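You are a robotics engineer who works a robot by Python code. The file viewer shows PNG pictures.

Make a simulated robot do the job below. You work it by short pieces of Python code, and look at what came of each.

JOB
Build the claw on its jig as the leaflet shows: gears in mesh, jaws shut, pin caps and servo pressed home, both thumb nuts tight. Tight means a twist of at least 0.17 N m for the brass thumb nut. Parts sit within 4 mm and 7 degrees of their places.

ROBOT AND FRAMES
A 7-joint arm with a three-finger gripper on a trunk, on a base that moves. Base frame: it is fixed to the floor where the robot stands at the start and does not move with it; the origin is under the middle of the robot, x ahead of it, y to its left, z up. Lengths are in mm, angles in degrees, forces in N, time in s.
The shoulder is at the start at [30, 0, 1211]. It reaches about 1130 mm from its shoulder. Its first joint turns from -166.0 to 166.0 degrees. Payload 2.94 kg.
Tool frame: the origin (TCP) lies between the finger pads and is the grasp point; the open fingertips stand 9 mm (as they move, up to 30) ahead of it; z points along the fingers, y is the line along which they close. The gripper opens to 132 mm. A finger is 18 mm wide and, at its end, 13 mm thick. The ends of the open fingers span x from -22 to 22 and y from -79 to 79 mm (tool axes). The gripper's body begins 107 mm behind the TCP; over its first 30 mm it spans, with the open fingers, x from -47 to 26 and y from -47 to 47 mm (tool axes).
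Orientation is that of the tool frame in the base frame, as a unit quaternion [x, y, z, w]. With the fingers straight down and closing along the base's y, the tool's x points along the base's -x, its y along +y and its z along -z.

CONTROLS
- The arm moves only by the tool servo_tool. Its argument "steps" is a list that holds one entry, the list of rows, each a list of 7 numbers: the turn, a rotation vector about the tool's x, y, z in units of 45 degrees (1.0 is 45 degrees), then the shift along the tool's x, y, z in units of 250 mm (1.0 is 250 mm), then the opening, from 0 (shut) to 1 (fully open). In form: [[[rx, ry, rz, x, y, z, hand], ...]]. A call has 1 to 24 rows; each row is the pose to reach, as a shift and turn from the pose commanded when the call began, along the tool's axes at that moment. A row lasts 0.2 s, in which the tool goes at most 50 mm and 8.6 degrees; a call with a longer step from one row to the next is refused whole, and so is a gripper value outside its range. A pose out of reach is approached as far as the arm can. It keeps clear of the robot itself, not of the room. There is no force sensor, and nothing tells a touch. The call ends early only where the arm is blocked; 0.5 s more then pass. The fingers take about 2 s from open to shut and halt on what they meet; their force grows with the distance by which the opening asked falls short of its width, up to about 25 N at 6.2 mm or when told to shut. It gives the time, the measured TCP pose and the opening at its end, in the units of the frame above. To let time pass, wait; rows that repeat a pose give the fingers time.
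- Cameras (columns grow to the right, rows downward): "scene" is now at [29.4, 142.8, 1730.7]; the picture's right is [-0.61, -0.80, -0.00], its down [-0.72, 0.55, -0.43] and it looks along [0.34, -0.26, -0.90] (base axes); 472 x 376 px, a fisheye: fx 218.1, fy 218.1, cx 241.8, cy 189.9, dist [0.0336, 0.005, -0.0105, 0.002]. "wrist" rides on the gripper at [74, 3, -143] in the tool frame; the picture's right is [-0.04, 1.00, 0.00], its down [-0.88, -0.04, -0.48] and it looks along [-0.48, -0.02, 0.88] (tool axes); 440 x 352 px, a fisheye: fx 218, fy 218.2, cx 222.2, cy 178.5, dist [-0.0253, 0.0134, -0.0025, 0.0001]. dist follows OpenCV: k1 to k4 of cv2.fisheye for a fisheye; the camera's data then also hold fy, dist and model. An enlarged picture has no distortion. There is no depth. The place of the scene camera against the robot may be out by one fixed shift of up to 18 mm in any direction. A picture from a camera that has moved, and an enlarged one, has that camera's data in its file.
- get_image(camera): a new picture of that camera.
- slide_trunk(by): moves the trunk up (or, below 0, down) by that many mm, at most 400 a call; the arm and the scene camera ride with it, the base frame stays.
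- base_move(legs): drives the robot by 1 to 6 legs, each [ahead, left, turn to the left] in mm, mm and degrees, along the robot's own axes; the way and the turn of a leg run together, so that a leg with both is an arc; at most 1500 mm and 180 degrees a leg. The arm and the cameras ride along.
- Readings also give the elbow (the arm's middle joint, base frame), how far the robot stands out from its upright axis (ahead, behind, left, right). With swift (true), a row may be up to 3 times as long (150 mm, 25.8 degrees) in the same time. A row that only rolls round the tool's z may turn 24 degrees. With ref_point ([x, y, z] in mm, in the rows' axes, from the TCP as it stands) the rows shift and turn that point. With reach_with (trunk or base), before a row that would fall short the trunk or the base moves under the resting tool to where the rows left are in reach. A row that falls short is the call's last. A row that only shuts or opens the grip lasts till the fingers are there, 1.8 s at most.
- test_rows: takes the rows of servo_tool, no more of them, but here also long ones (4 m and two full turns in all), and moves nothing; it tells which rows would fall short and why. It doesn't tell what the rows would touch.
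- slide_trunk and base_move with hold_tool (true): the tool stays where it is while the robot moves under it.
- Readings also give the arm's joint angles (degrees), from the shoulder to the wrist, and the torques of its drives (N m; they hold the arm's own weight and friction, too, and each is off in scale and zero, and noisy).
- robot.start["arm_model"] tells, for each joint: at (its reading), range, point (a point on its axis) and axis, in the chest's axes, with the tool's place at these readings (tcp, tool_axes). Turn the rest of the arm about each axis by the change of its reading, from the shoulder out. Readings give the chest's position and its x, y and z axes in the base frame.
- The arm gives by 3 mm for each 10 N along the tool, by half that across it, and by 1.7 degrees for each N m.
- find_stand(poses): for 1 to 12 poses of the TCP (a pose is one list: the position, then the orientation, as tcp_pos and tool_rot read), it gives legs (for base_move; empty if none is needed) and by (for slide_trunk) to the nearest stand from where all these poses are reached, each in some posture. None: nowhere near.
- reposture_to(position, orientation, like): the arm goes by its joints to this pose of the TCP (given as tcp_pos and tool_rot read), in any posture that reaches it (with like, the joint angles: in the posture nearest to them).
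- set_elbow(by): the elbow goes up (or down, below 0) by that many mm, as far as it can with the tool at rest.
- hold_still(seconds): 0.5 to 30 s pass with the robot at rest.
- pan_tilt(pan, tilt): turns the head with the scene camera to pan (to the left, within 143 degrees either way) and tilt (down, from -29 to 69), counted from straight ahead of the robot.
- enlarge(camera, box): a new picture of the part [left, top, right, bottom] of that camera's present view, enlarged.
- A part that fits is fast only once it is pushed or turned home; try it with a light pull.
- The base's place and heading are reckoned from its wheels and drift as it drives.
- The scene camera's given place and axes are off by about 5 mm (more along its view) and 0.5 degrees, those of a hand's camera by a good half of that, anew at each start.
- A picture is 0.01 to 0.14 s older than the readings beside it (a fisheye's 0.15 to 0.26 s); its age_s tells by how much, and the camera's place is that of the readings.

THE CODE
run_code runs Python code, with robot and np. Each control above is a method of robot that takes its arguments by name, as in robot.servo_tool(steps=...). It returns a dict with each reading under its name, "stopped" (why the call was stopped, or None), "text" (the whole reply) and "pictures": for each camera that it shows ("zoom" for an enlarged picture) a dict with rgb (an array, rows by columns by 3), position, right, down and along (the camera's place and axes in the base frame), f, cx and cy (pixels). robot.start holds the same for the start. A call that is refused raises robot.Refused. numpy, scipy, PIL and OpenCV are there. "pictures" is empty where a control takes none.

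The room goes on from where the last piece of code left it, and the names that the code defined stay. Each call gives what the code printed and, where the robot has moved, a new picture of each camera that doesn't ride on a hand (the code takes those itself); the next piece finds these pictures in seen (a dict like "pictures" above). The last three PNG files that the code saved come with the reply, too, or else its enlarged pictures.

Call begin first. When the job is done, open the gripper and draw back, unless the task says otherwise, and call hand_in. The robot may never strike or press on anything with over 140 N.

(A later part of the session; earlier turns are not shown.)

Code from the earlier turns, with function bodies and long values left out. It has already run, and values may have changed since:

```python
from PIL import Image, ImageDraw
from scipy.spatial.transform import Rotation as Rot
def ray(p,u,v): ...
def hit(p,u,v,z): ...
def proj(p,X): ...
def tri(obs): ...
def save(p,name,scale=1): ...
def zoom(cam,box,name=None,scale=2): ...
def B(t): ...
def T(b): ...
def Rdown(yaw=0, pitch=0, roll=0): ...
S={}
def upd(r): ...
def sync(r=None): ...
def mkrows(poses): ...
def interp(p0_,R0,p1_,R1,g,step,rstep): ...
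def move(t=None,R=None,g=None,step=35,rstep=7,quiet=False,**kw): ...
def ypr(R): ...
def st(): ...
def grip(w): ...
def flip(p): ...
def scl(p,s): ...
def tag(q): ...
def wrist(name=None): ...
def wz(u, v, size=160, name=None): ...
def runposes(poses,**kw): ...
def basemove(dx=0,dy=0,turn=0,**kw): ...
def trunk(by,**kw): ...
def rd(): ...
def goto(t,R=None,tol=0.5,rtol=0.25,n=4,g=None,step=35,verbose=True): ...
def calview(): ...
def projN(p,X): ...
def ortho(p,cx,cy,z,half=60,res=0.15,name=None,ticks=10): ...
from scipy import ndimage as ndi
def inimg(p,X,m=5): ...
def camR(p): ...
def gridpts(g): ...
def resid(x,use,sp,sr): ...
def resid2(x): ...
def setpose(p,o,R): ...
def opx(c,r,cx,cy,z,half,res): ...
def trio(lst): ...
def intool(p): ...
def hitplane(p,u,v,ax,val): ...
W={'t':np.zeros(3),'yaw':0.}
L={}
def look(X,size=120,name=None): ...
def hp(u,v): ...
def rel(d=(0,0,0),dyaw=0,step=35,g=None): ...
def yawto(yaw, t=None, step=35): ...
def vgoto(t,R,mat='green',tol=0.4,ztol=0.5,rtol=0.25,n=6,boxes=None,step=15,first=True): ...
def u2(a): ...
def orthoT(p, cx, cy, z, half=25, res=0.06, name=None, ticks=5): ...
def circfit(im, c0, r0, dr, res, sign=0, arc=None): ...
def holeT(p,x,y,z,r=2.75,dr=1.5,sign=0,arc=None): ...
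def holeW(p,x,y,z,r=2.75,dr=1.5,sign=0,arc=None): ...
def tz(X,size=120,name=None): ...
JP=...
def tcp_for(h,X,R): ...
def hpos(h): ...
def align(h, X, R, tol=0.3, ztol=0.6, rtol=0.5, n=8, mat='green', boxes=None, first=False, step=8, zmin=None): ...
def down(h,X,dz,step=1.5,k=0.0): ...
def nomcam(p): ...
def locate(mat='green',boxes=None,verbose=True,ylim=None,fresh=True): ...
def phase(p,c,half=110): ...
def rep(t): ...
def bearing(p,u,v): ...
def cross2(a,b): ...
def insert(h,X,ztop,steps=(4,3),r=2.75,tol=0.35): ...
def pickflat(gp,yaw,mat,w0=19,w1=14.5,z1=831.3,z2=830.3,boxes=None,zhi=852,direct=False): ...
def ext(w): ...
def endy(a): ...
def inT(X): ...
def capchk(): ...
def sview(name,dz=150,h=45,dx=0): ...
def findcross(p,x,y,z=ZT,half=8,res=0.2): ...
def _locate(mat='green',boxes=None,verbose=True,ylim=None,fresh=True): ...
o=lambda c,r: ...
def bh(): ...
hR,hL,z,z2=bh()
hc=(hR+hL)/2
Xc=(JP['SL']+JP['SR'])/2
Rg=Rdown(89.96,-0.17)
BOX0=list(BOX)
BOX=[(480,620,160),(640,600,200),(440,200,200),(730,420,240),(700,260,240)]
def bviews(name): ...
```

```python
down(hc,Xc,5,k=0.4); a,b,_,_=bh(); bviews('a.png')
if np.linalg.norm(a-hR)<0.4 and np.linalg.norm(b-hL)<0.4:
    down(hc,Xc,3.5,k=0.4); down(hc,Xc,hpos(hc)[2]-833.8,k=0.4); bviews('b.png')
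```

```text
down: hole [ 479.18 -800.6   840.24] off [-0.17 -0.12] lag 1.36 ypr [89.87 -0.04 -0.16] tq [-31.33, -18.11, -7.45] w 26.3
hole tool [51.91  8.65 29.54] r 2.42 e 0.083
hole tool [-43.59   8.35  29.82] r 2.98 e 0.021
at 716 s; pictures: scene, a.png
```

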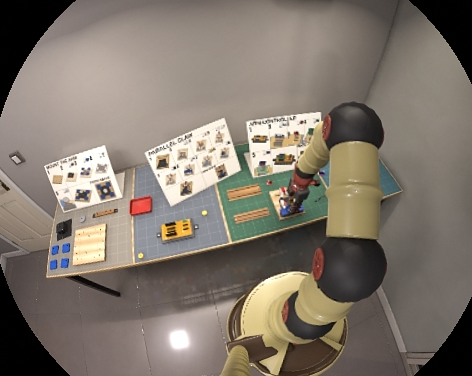

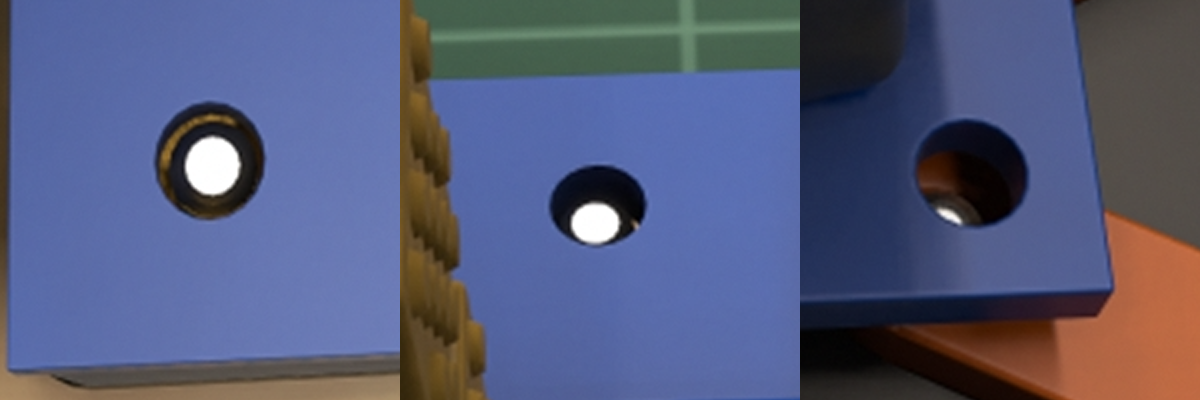

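```python
down(hc,Xc,3.5,k=0.4); down(hc,Xc,hpos(hc)[2]-833.6,k=0.4); bviews('a.png')
down(hc,Xc,1.2,k=0.0); bviews('b.png')
```

```text
down: hole [ 479.58 -800.85  836.47] off [ 0.23 -0.38] lag -0.04 ypr [89.89 -0.03 -0.16] tq [-31.51, -17.66, -8.92] w 26.3
down: hole [ 479.58 -800.57  833.75] off [ 0.23 -0.09] lag -0.06 ypr [89.88 -0.08 -0.12] tq [-31.63, -18.51, -9.24] w 26.3
down: hole [ 479.57 -800.86  833.6 ] off [ 0.22 -0.38] lag 0.94 ypr [89.88 -0.22 -0.03] tq [-31.17, -17.48, -7.99] w 26.3
at 720 s; pictures: scene, a.png, b.png
```

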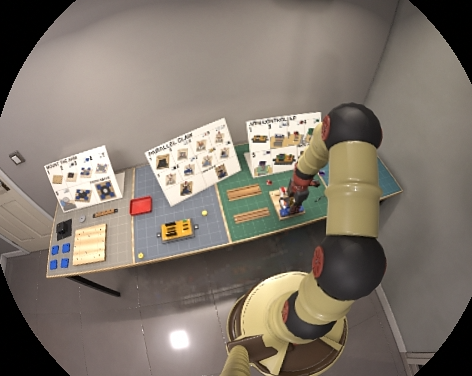

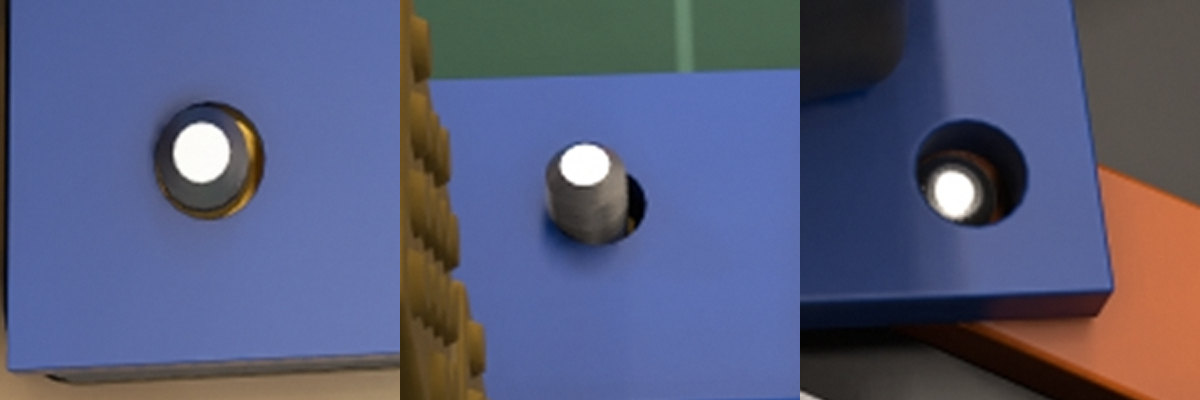

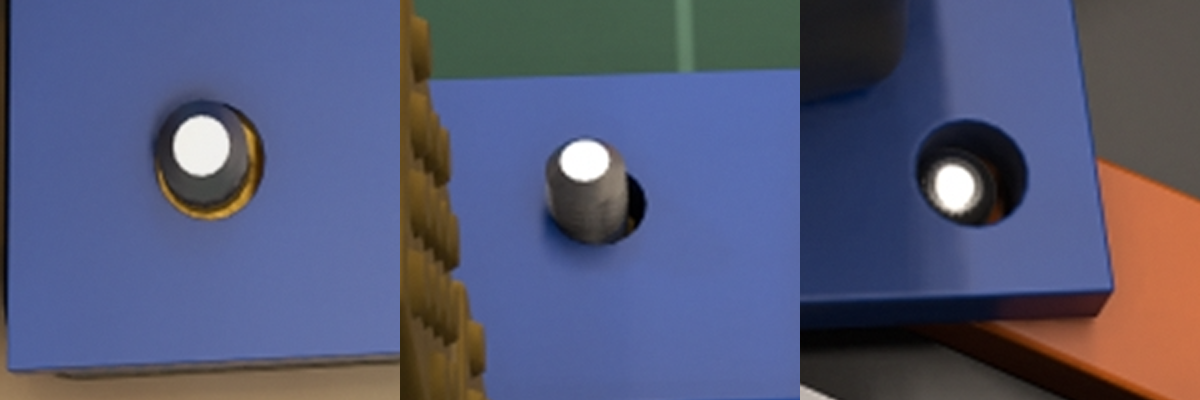

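```python
rel([0,0,1.3]); grip(31); rel([0,0,15],step=4); rel([0,0,25],step=15); grip(50)
BOX=BOX0
yawto(0,rep([611,-800.6,895]))
def shut():
    vgoto([611,-800.6,875],Rdown(0),tol=0.8,ztol=1.5,rtol=0.4,n=3)
    vgoto([611,-800.6,858.8],Rdown(0),tol=0.6,ztol=0.6,rtol=0.5,n=5,first=False,step=4)
    for w in (40,35,28.5): grip(w)
    rd(); grip(42); rel([0,0,30],step=8); grip(90); locate()
shut()
zb=look([545,-800,830],380); ortho(zb,542,-800,833.8,82,0.18,'a.png');
```

```text
t 721.4 tcpT [ 482.44 -812.72  862.8 ] err [0.55 2.73 0.14] ypr [88.91 -0.07 -0.09] w 30.6 q [23.3, 15.6, 42.6, 96.0, 0.4, 25.6, -114.0]
t 724.6 tcpT [ 481.   -813.94  904.5 ] err [-0.89  1.5   1.84] ypr [88.91  0.    0.  ] w 49.4 q [23.5, 11.8, 40.6, 97.8, 0.4, 29.6, -114.0]
t 727.6 tcpT [ 605.12 -816.91  894.6 ] err [-0.34  0.32  0.6 ] ypr [ 0.23  0.13 -0.1 ] w 49.4 q [18.7, 26.1, 34.5, 80.9, 0.0, 38.2, -20.2]
   e [ 0.32  0.51 -0.19] 0.31
at [ 611.32 -800.09  874.81] ypr [-0.1  -0.29 -0.05] w 49.4 t 729.3
   e [ 0.62 -0.15  0.33] 0.32
   e [-0.14  0.49  0.41] 0.16
at [ 610.86 -800.11  859.21] ypr [-0.09 -0.12  0.02] w 49.4 t 732.3
t 733.1 tcpT [ 606.02 -820.03  859.4 ] err [1.17 1.22 1.68] ypr [-1.16  0.1   0.13] w 39.6 q [19.0, 29.2, 35.6, 79.4, 0.2, 35.4, -19.5]
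t 733.6 tcpT [ 606.3  -820.12  859.3 ] err [1.46 1.13 1.58] ypr [-1.16  0.08  0.24] w 34.7 q [19.1, 29.3, 35.6, 79.4, 0.2, 35.5, -19.5]
t 734.4 tcpT [ 606.27 -819.9   858.8 ] err [1.42 1.35 1.08] ypr [-0.92 -0.45 -0.07] w 31.2 q [19.1, 29.0, 35.8, 79.7, 0.4, 34.7, -19.8]
t 735.8 tcpT [ 606.14 -819.64  859.  ] err [1.29 1.6  1.28] ypr [-0.92  0.1   0.13] w 42.0 q [19.0, 29.4, 35.6, 79.3, 0.3, 35.6, -19.7]
t 738.4 tcpT [ 605.32 -820.23  888.1 ] err [0.48 1.02 0.38] ypr [-0.92  0.03 -0.23] w 90.2 q [18.9, 26.8, 34.7, 80.5, -0.3, 37.6, -19.1]
loc [ 611.33 -800.43  887.84] ypr [ 0.04 -0.03 -0.2 ] n 34 good 31 med 0.06 W [ 6.01 19.8  -0.26] w 90.2
   Wyaw 0.99
at 739 s; pictures: scene, a.png
```

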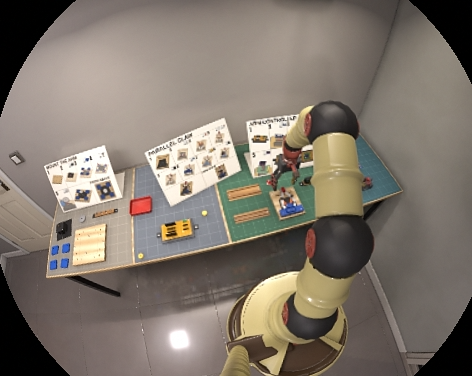

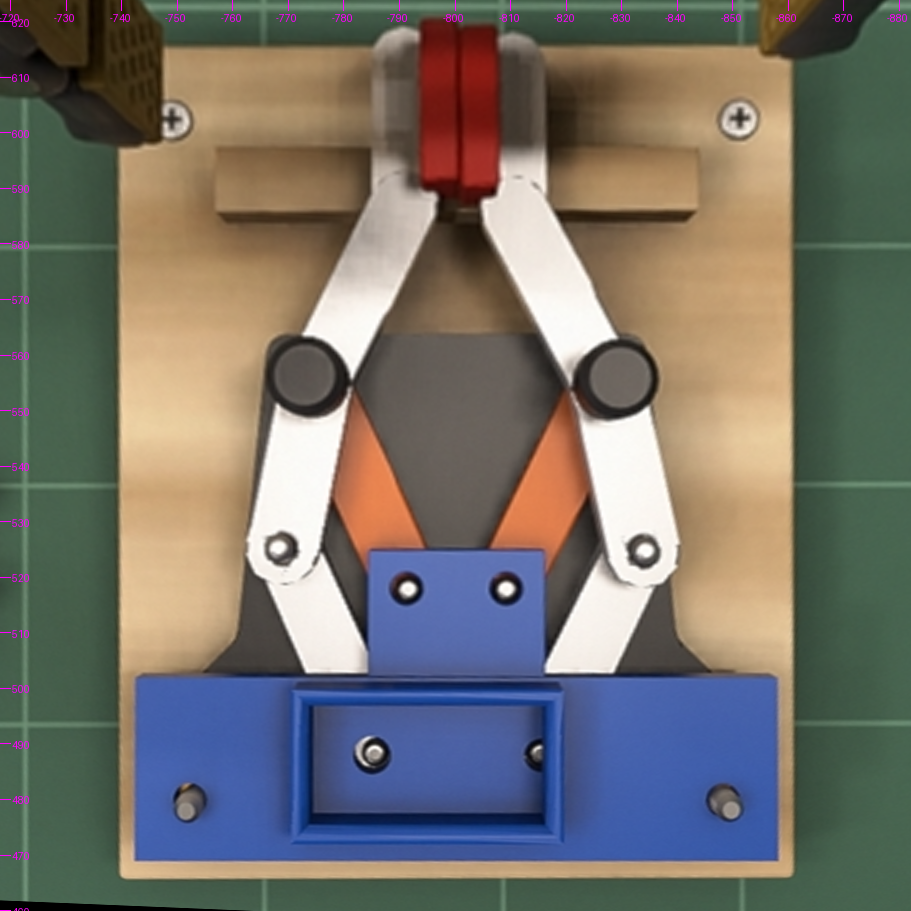

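```python
grip(50)
move(rep([580,-650,930])); move(rep([560,-405,900]))
S['nophase']=False
locate('blue'); locate('blue')
zn1=look([597,-408,810],130); ortho(zn1,597,-408,812,25,0.06,'a.png',5)
move(rep([640,-420,890])); locate('blue')
zn2=look([597,-408,810],130); ortho(zn2,597,-408,812,25,0.06,'b.png',5); save(L['full'],'c.png')
```

```text
t 740.1 tcpT [ 605.05 -819.09  889.  ] err [0.21 2.16 1.28] ypr [-0.92  0.03 -0.23] w 49.9 q [18.8, 26.8, 34.7, 80.4, -0.2, 37.7, -19.1]
t 742.3 tcpT [ 573.89 -668.63  931.4 ] err [-0.1   1.17  1.14] ypr [-1.05  0.03 -0.23] w 49.9 q [5.0, 15.3, 36.8, 91.5, -0.4, 36.2, -5.1]
t 744.4 tcpT [ 556.64 -424.38  898.7 ] err [ 2.64  0.42 -1.56] ypr [-0.92  0.1  -0.68] w 49.9 q [-21.0, 19.0, 37.7, 89.1, -0.8, 34.1, 21.2]
loc [ 555.85 -406.02  899.35] ypr [ 0.08  0.03 -0.21] n 19 good 17 med 0.09 W [-0.5  18.27  0.45] w 49.9
   Wyaw 1.00
loc [ 555.98 -405.8   899.24] ypr [ 0.08  0.03 -0.18] n 19 good 17 med 0.09 W [-0.38 18.8   0.24] w 49.9
   Wyaw 1.00
t 746.4 tcpT [ 642.74 -436.37  889.  ] err [ 2.36  2.43 -0.76] ypr [-0.92  0.28 -0.31] w 49.9 q [-17.1, 29.6, 33.1, 76.9, -0.2, 40.4, 16.9]
loc [ 642.87 -417.47  889.82] ypr [ 0.05  0.04 -0.18] n 31 good 28 med 0.14 W [ 0.13 18.9   1.02] w 49.9
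   Wyaw 1.06
at 747 s; pictures: scene, a.png, b.png, c.png
```

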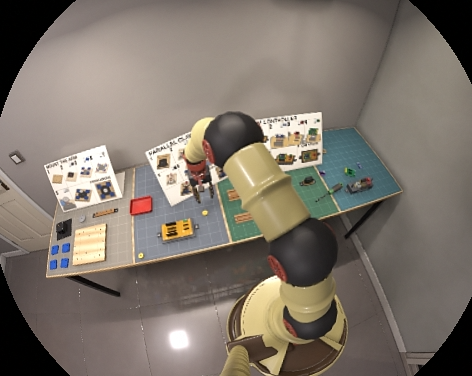

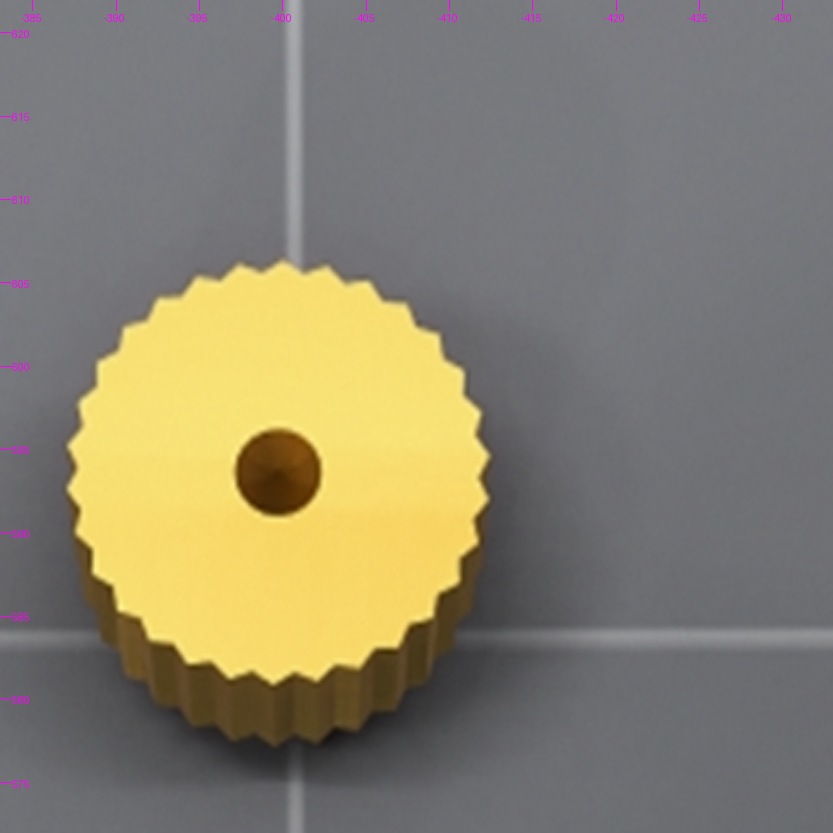

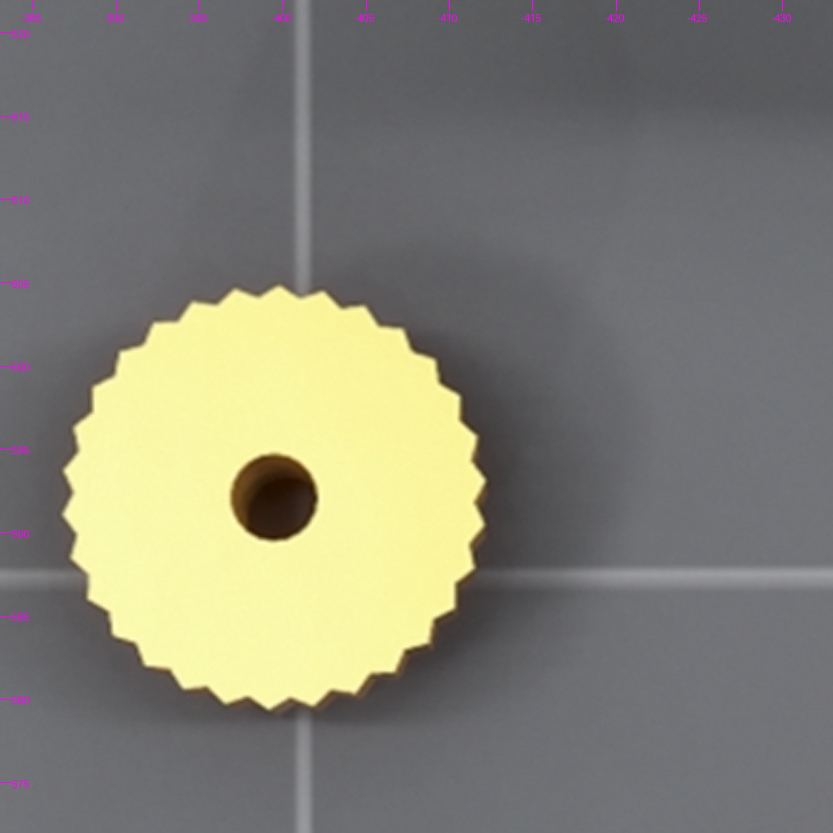

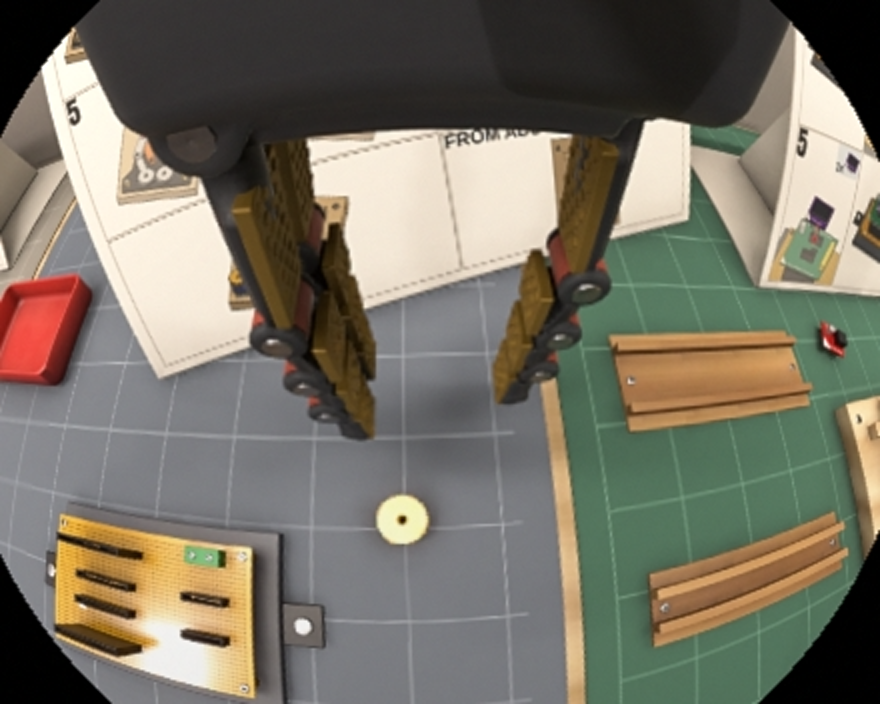

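```python
a=holeW(zn1,593.6,-399.7,812,r=2.6); b=holeW(zn2,592.1,-399.5,812,r=2.6)
N1,res=trio([(zn1,a),(zn2,b)]); print(N1,res)
move(rep([560,-420,900]))
yawto(90,rep([470,-330,880])); rd()
p=wrist('a.png'); o_,R_=nomcam(p); L['full']=setpose(p,o_,R_); L['o']=o_; L['R']=R_
look([447,-62,808],60,'b.png');
```

```text
hole T [ 593.63 -399.71  812.  ] r 2.59 e 0.024
hole T [ 592.13 -399.46  812.  ] r 2.59 e 0.001
[ 591.76 -399.73  815.92] [0.02 0.02]
t 748.0 tcpT [ 559.76 -437.01  898.5 ] err [-0.11  1.89 -0.48] ypr [-1.05 -0.06 -0.36] w 49.9 q [-19.5, 19.1, 37.8, 89.0, -0.5, 33.9, 19.4]
t 750.9 tcpT [ 468.98 -347.16  877.1 ] err [-0.89  1.75 -1.88] ypr [90.13  0.28 -0.2 ] w 49.9 q [-32.5, 15.6, 41.0, 95.0, -0.7, 27.9, -58.4]
at 751 s; pictures: scene, a.png, b.png
```

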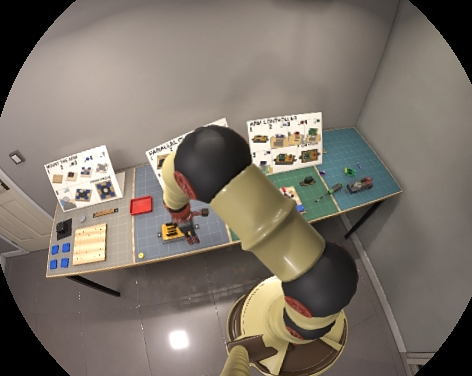

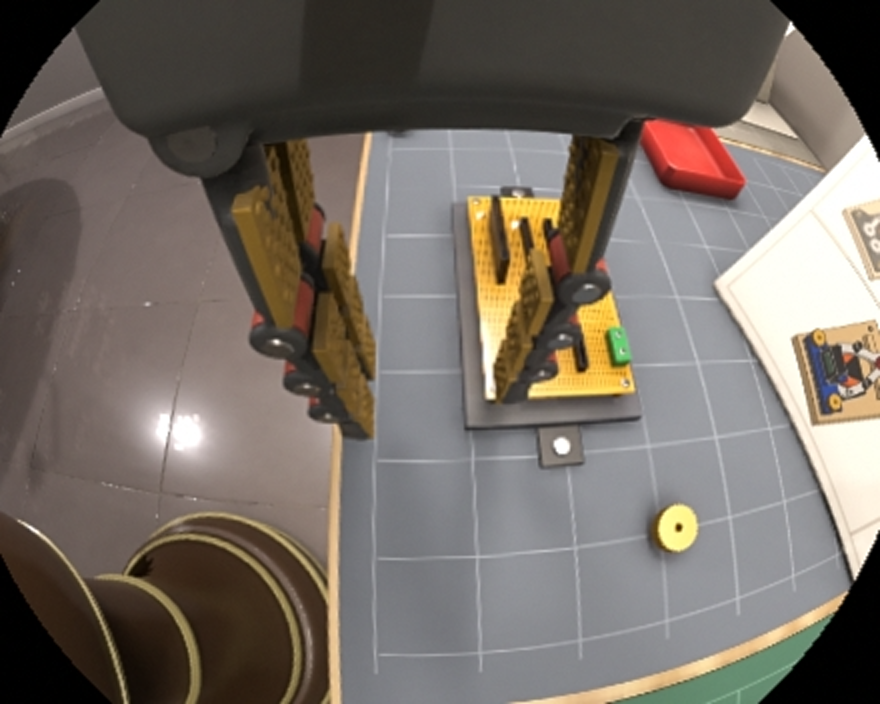

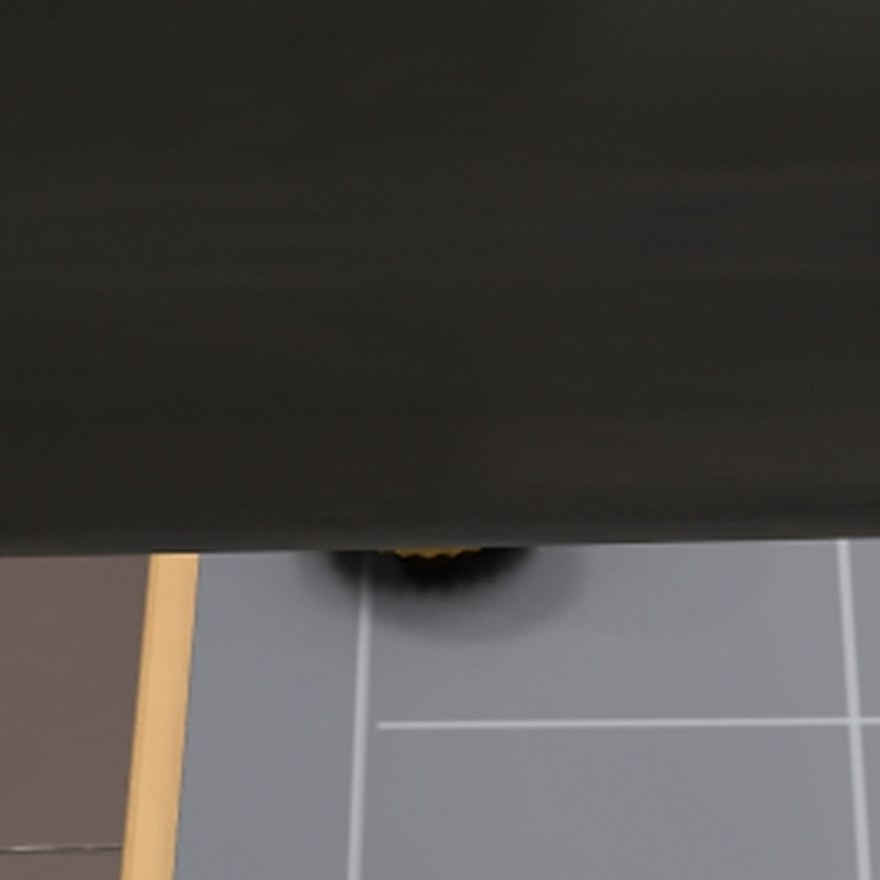

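```python
yawto(0,rep([520,-410,900]))
move(rep([520,-402,870]),Rdown(0,-45)); rd()
p=wrist(); o_,R_=nomcam(p); L['full']=setpose(p,o_,R_); L['o']=o_; L['R']=R_
z=look([592,-400,808],80)
I=Image.fromarray(z['rgb']); d=ImageDraw.Draw(I)
for zz,r_ in ((815.92,12.75),(802,6),(802,4)):
    d.line([tuple(projN(z,B([N1[0]+r_*np.cos(a),N1[1]+r_*np.sin(a),zz]))) for a in np.linspace(0,2*np.pi,40)],fill=(255,0,0))
I.save('a.png')
```

```text
t 754.1 tcpT [ 520.19 -425.51  898.7 ] err [ 0.32  3.4  -0.28] ypr [-0.35  0.03 -0.23] w 49.9 q [-21.9, 15.1, 39.6, 94.1, -0.2, 31.2, 20.9]
t 756.7 tcpT [ 521.22 -417.97  868.8 ] err [ 1.35  2.94 -0.18] ypr [  0.41 -44.85  -0.22] w 49.9 q [-33.7, -21.4, 91.5, 85.8, -124.2, 27.1, 151.3]
at 757 s; pictures: scene, a.png
```

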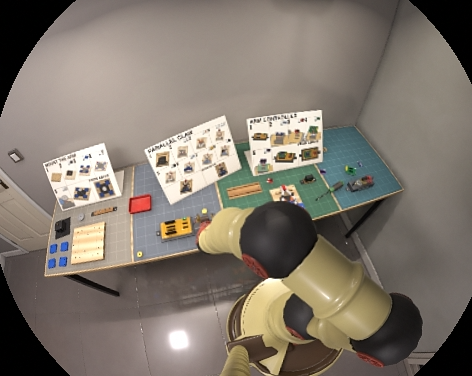

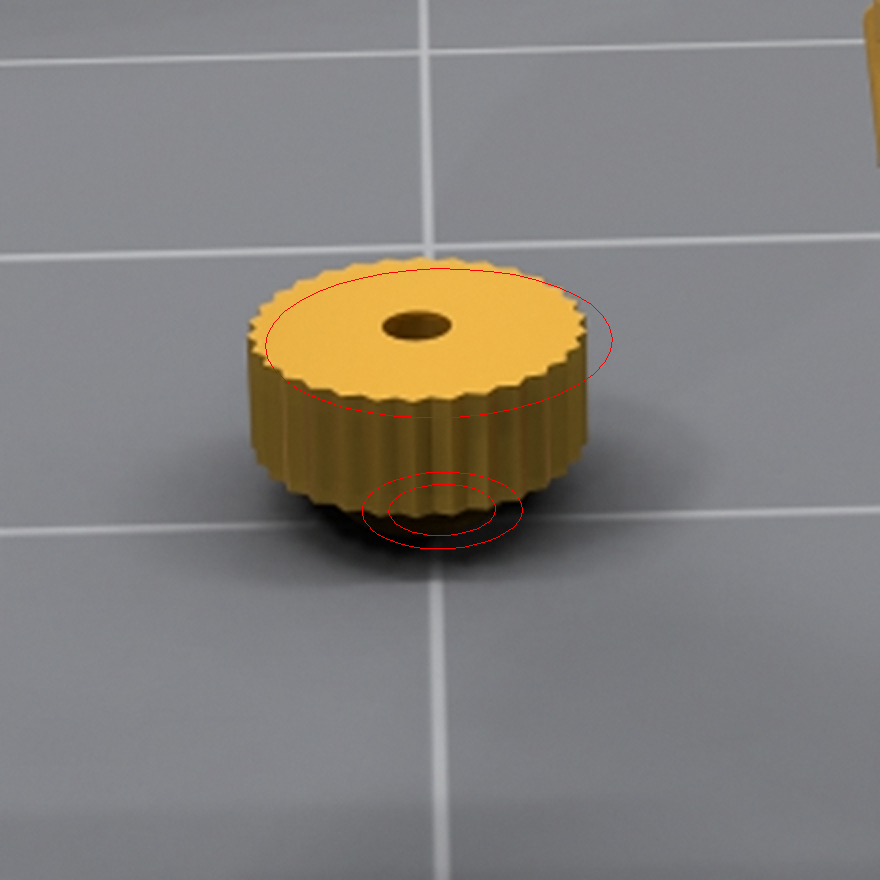

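```python
move(rep([520,-410,900]),Rdown(0,0),rstep=5); S['yaw']=0
q=S['r']['joint angles']; assert abs(q[4])<10
locate('blue'); S['nophase']=True
pickflat(N1+[0,-0.3,0],0,'blue',w0=34,w1=29,z1=839.6,z2=839.2,zhi=862)
zt=L['pos'][2]-N1[2]
z=tz([0,0,zt],130); n0=holeT(z,*inT(N1),r=2.6)
rel([0,0,6],step=2); rel([0,0,25],step=6); rd(); print(S['w'])
z2=tz([0,0,zt],130,'a.png'); n1=holeT(z2,*n0,r=2.6)
```

```text
t 759.8 tcpT [ 519.56 -428.14  898.6 ] err [-0.31  0.76 -0.38] ypr [-0.11  0.23  0.03] w 49.9 q [-21.7, 29.4, 14.2, 110.2, 0.0, 26.2, 20.4]
loc [ 520.9  -410.5   898.74] ypr [0.86 0.12 0.01] n 18 good 17 med 0.09 W [ 1.37 17.74  0.34] w 49.9
   Wyaw 1.08
t 761.3 tcpT [ 519.09 -427.99  898.9 ] err [-0.78  0.91 -0.08] ypr [ 0.01  0.05 -0.34] w 33.9 q [-21.8, 29.3, 14.2, 110.2, -0.5, 26.0, 21.0]
t 762.5 tcpT [ 591.78 -416.11  882.  ] err [1.39 1.66 0.34] ypr [ 0.01  0.05 -0.34] w 33.9 q [-20.5, 37.5, 12.1, 98.9, -0.4, 31.3, 19.5]
   e [-1.07 -0.99  0.11] 0.12
   e [-0.24 -1.09  0.28] 0.11
   e [ 0.55  0.1  -0.34] 0.11
at [ 592.31 -399.94  855.66] ypr [ 0.11 -0.02  0.01] w 33.9 t 767.3
   e [0.25 0.36 0.45] 0.12
at [ 592.01 -399.68  840.05] ypr [ 0.11 -0.02 -0.01] w 33.9 t 769.3
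t 770.1 tcpT [ 590.76 -419.99  840.2 ] err [ 0.41 -0.14  0.37] ypr [-0.92  0.11  0.02] w 28.8 q [-20.0, 41.0, 13.8, 97.3, 0.1, 27.7, 19.4]
t 772.1 tcpT [ 591.43 -418.21  839.2 ] err [1.08 1.64 0.22] ypr [-0.92  0.13 -0.1 ] w 24.0 q [-20.1, 41.0, 13.8, 97.2, 0.1, 27.8, 19.5]
loc [ 591.85 -399.91  839.31] ypr [0.14 0.15 0.01] n 18 good 17 med 0.14 W [ 0.42 18.3   0.21] w 24.0
   Wyaw 1.06
hole tool [ 0.01  0.73 23.4 ] r 2.58 e 0.023
24.0
hole tool [ 0.02  0.73 23.4 ] r 2.57 e 0.002
at 776 s; pictures: scene, a.png
```

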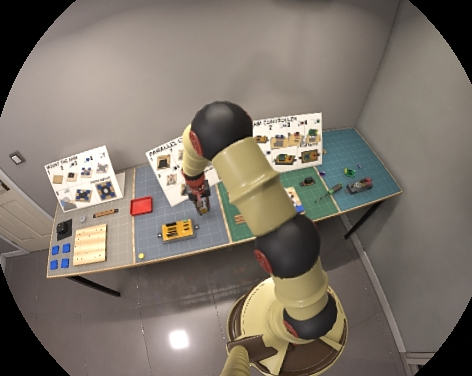

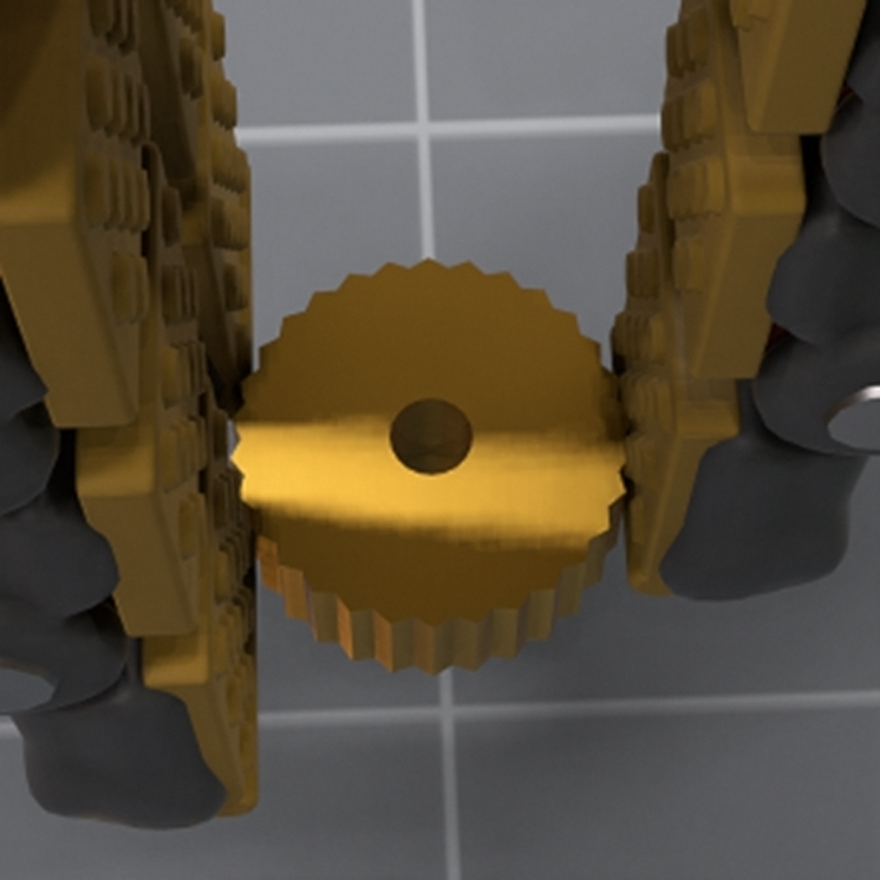

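```python
hn=np.array([0.02,0.73,zt+13.92])
rel([0,0,70],step=20)
S['nophase']=False
yawto(0,rep([500,-830,940]))
yawto(130,rep([479,-848,905])); locate(); S['nophase']=True; locate()
Rn=Rdown(131); X=JP['SR']
align(hn,[*X,848],Rn,tol=1,ztol=1.5,n=4,step=10,rtol=0.35)
align(hn,[*X,840],Rn,rtol=0.4,tol=0.4,ztol=0.7,n=10)
print(S['r']['joint angles']); z=tz([0,0,zt],200,'a.png'); holeT(z,*n1,r=2.6); sview('b.png',dz=-20,h=25);
```

```text
t 780.8 tcpT [ 500.51 -848.03  939.3 ] err [ 0.93  0.26 -0.49] ypr [-0.35  0.13 -0.1 ] w 24.0 q [25.9, 24.0, 16.6, 107.8, -0.1, 31.4, -26.8]
t 784.9 tcpT [ 478.79 -865.9   904.2 ] err [ 0.21  0.39 -0.59] ypr [130.13   0.08  -0.14] w 24.0 q [28.9, 25.5, 20.6, 107.1, 0.6, 26.4, -160.9]
loc [ 484.64 -848.86  904.53] ypr [131.    -0.18  -0.13] n 28 good 27 med 0.09 W [ 5.64 17.01  0.33] w 24.0
   Wyaw 0.94
loc [ 484.48 -848.68  904.59] ypr [130.95  -0.18  -0.13] n 28 good 27 med 0.09 W [ 5.48 17.19  0.39] w 24.0
   Wyaw 0.95
   e [-0.01  0.77  0.41] 0.22
point at [ 479.39 -847.73  848.41] tcp [ 479.95 -847.38  885.73] ypr [130.94  -0.18  -0.11] w 24.0 t 787.2
   e [0.44 0.36 0.59] 0.21
   e [ 0.78  0.65 -0.28] 0.21
   e [-0.53 -0.73 -1.08] 0.21
   e [-0.2  -0.33  0.07] 0.22
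point at [ 479.2  -848.83  840.07] tcp [ 479.76 -848.48  877.39] ypr [130.95  -0.18  -0.11] w 24.0 t 791.3
[29.2, 27.7, 22.1, 106.5, 0.6, 23.5, -161.0]
hole tool [ 0.05  0.63 23.4 ] r 2.56 e 0.000
at 791 s; pictures: scene, a.png, b.png
```

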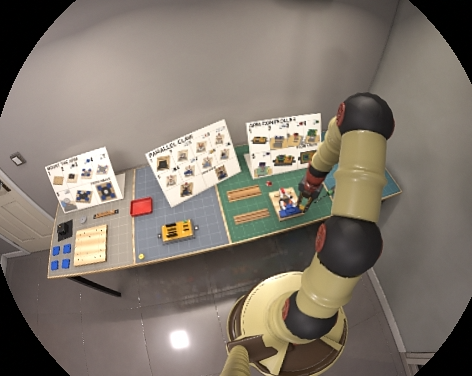

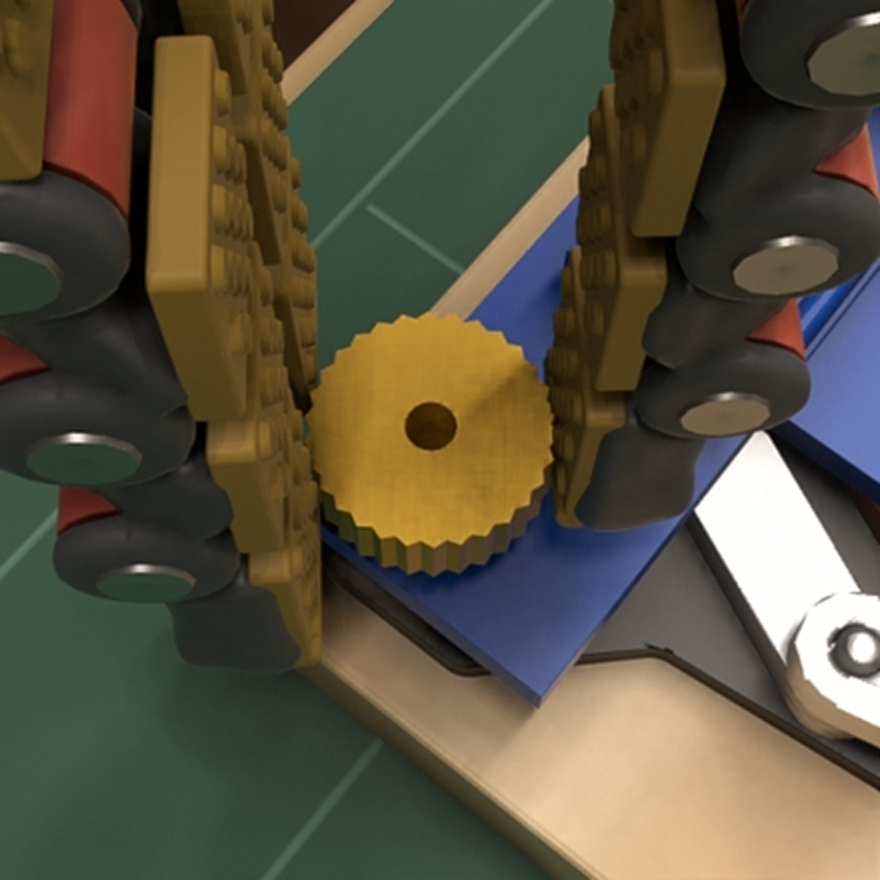

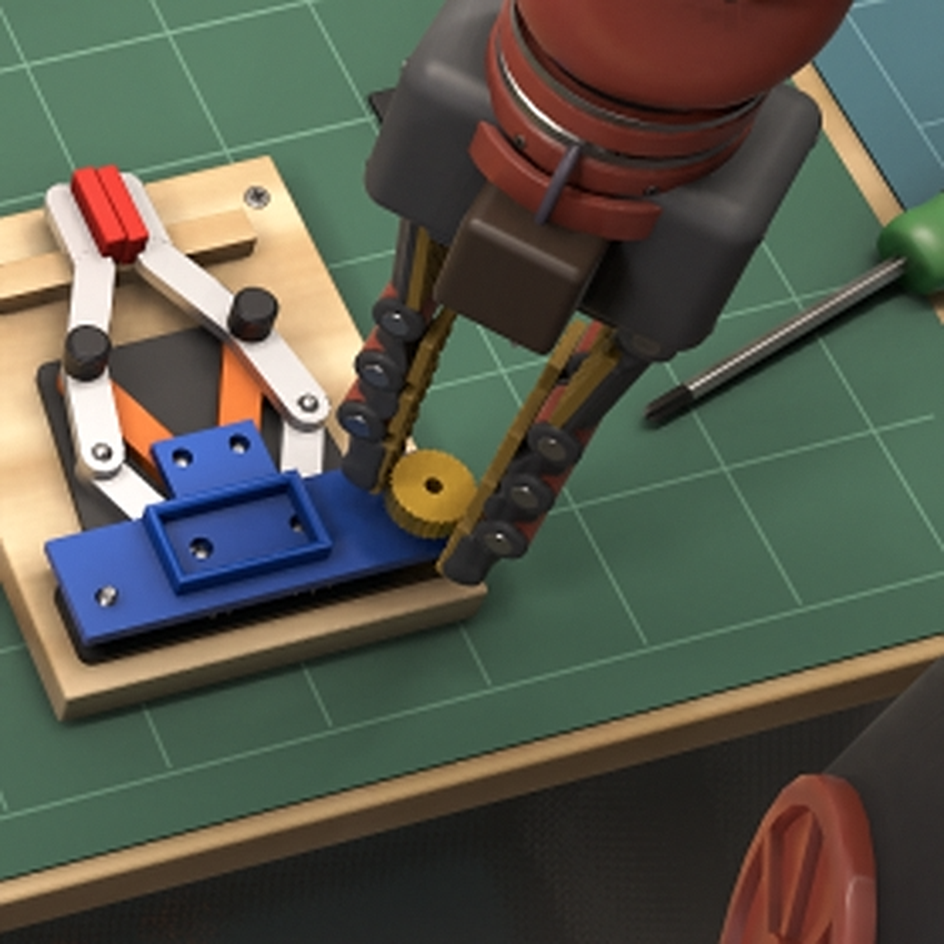

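```python
def nutchk(): 
    z=tz([0,0,zt],130); holeT(z,*n1,r=2.6); return z
for dz in (2.5,1.5,1.2,1.2):
    z0=hpos(hn)[2]; down(hn,X,dz,k=0.4); print('   cmd bottom',T(S['cpos'])[2]+W['t'][2]-hn[2])
z=nutchk(); save(z,'a.png')
```

```text
down: hole [ 479.38 -848.51  838.07] off [-0.02 -0.01] lag 0.13 ypr [130.92   0.05   0.05] tq [-34.42, -15.91, -6.43] w 24.0
   cmd bottom 837.9467809783387
down: hole [ 479.11 -848.63  837.14] off [-0.29 -0.13] lag 1.03 ypr [130.91  -0.04   0.18] tq [-33.28, -16.27, -8.29] w 24.0
   cmd bottom 836.1074130292317
down: hole [ 479.11 -848.63  837.13] off [-0.29 -0.13] lag 2.23 ypr [130.92  -0.07   0.19] tq [-31.65, -15.06, -6.86] w 24.0
   cmd bottom 834.9038612086525
down: hole [ 479.09 -848.63  837.12] off [-0.31 -0.13] lag 3.43 ypr [130.91  -0.09   0.19] tq [-29.68, -14.28, -7.42] w 24.0
   cmd bottom 833.6942753141175
hole tool [ 0.13  0.76 23.4 ] r 2.55 e 0.004
at 796 s; pictures: scene, a.png
```

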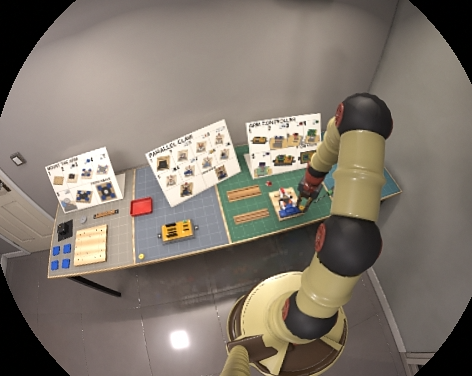

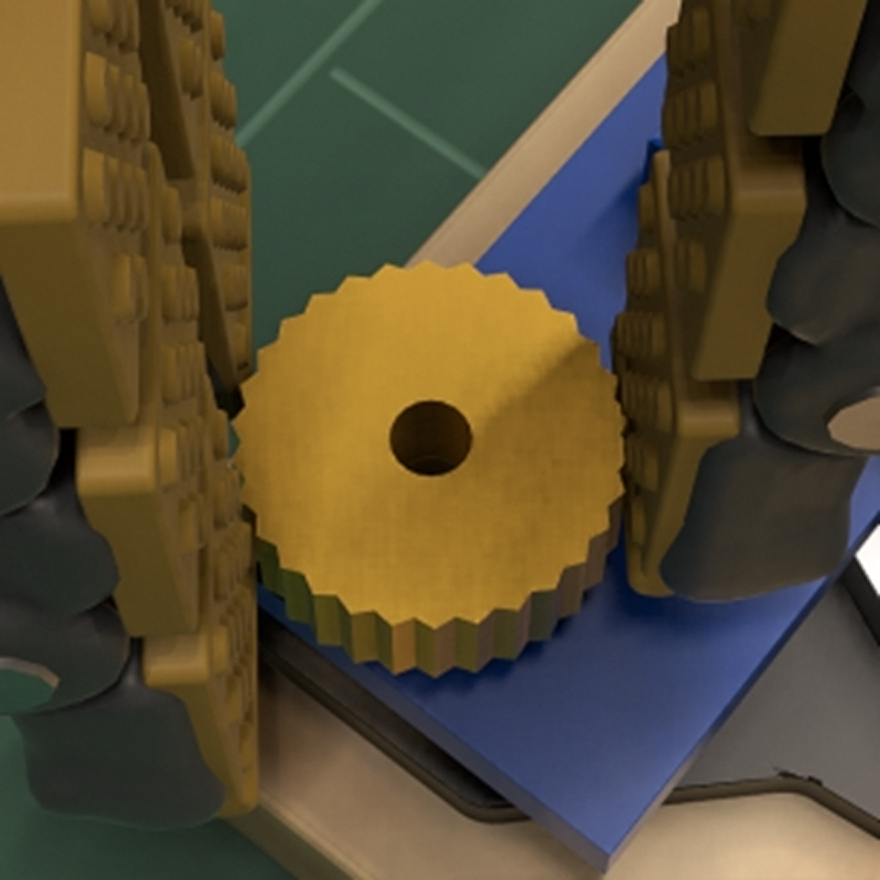

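```python
def knurl(z,c):
    p=intool(z); out=[]
    a=np.radians(np.arange(180-48,180+48,0.5))
    v=0
    for r_ in (12.3,12.45):
        P=np.c_[c[0]+r_*np.cos(a),c[1]+r_*np.sin(a),np.full_like(a,c[2])]; uv=projN(p,P)
        im=p['rgb'].astype(float); f=(im[...,0]-im[...,2])/(im.sum(2)+30)
        v=v+ndi.map_coordinates(f,[uv[:,1],uv[:,0]],order=1)
    s=((v-v.mean())*np.exp(30j*a)).sum(); return np.degrees(np.angle(s))/30,abs(s)/len(a)
def tq7(n=4): return np.mean([rd()['joint torques'][6] for i in range(n)])
def turn(deg,dz=0,per=6,k=0.0,X=None):
    # clockwise about the nut's axis
    n=int(np.ceil(abs(deg)/per)); c=S['cpos']+S['crot'].apply(hn); poses=[]
    e=np.zeros(3) if X is None else B(np.r_[X-hpos(hn)[:2],0])*k
    for i in range(1,n+1):
        R=S['crot']*Rot.from_euler('z',deg*i/n,degrees=True)
        poses.append((c+(e+[0,0,-dz])*i/n-R.apply(hn),R,S['grip']))
    runposes(poses); S['yaw']-=deg
def report():
    locate(verbose=False); z=tz([0,0,zt],130); 
    im=orthoT(z,n1[0],n1[1],n1[2],6.6,0.05); n=im.shape[0]; c,rr,e=circfit(im,[(n-1)/2]*2,2.6,1.0,0.05)
    q=np.array([n1[0]+(c[1]-(n-1)/2)*.05,n1[1]-(c[0]-(n-1)/2)*.05,n1[2]])
    ph,am=knurl(z,q); yl=ypr(L['rot'])[0]; yc=ypr(S['crot'])[0]
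    print('yaw %.2f (cmd-true %.2f) bottom'%(yl,(yc-yl+180)%360-180),hpos(hn),'lag %.1f'%(T(S['pos'])[2]-T(S['cpos'])[2]),'hole',q[:2],'knurl %.2f (%.2f)'%(ph,am),'q7',S['r']['joint angles'][6],'tq',S['r']['joint torques'][1],S['r']['joint torques'][6],'w',S['w'])
    return z
S['yaw']=131
rel([0,0,1.0]); report()
for i in range(3):
    turn(45); z=report()
save(z,'a.png')
```

```text
yaw 130.89 (cmd-true -0.89) bottom [ 479.06 -848.64  837.14] lag 2.4 hole [0.13 0.72] knurl 0.82 (0.14) q7 -159.8 tq -32.29 -0.03 w 24.0
yaw 86.09 (cmd-true -1.09) bottom [ 479.14 -848.27  836.81] lag 2.0 hole [0.31 0.75] knurl -0.76 (0.16) q7 -114.5 tq -32.09 -0.05 w 23.7
yaw 40.84 (cmd-true -0.84) bottom [ 479.65 -847.99  836.5 ] lag 2.0 hole [0.24 0.73] knurl -1.48 (0.16) q7 -70.5 tq -32.17 -0.1 w 23.7
yaw -4.00 (cmd-true -1.00) bottom [ 479.91 -848.44  836.27] lag 1.9 hole [0.23 0.71] knurl -1.66 (0.16) q7 -25.2 tq -32.54 -0.22 w 23.7
at 804 s; pictures: scene, a.png
```

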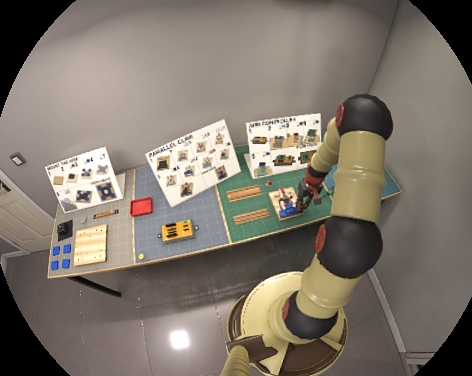

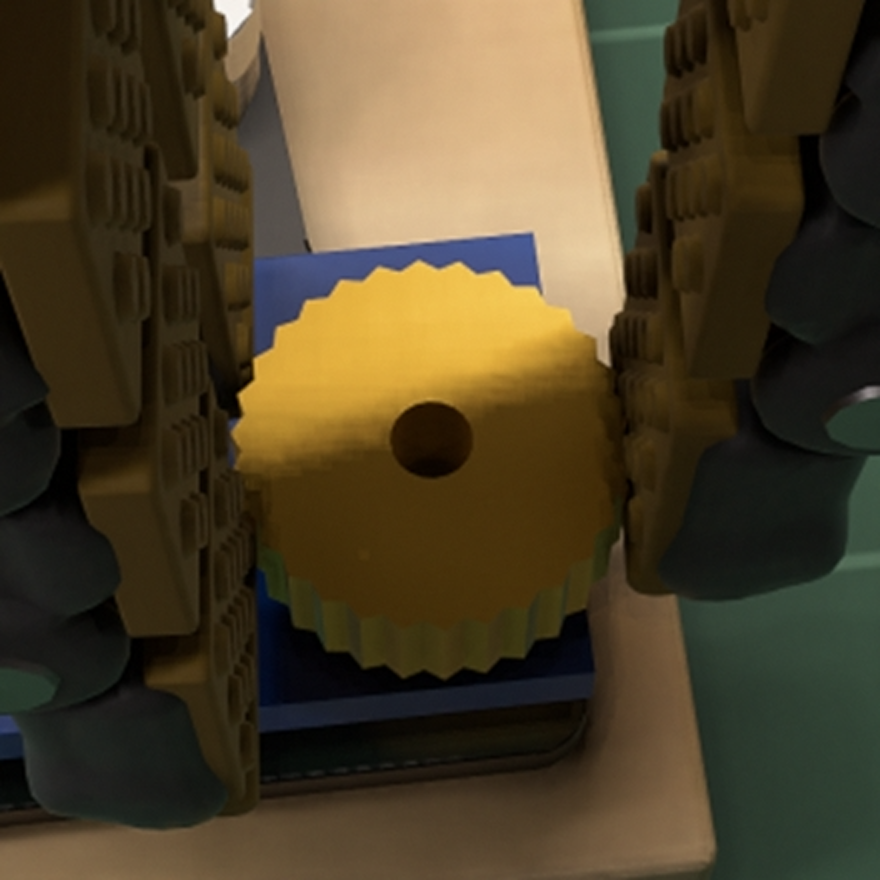

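```python
for i in range(4):
    turn(46,dz=0.2); z=report()
save(z,'a.png')
```

```text
yaw -50.19 (cmd-true -0.81) bottom [ 479.87 -848.87  836.16] lag 1.9 hole [0.16 0.7 ] knurl -1.97 (0.12) q7 21.4 tq -31.25 -0.08 w 23.7
yaw -96.06 (cmd-true -0.94) bottom [ 479.5 -849.   836.1] lag 2.2 hole [0.09 0.73] knurl -2.19 (0.13) q7 66.8 tq -33.2 -0.19 w 23.7
yaw -142.12 (cmd-true -0.88) bottom [ 479.2  -849.07  835.94] lag 2.3 hole [0.07 0.75] knurl -2.13 (0.10) q7 113.5 tq -32.54 0.04 w 23.7
yaw 172.05 (cmd-true -1.05) bottom [ 478.96 -848.71  835.68] lag 2.3 hole [-0.    0.76] knurl -2.43 (0.11) q7 159.1 tq -32.41 0.05 w 23.7
at 814 s; pictures: scene, a.png
```

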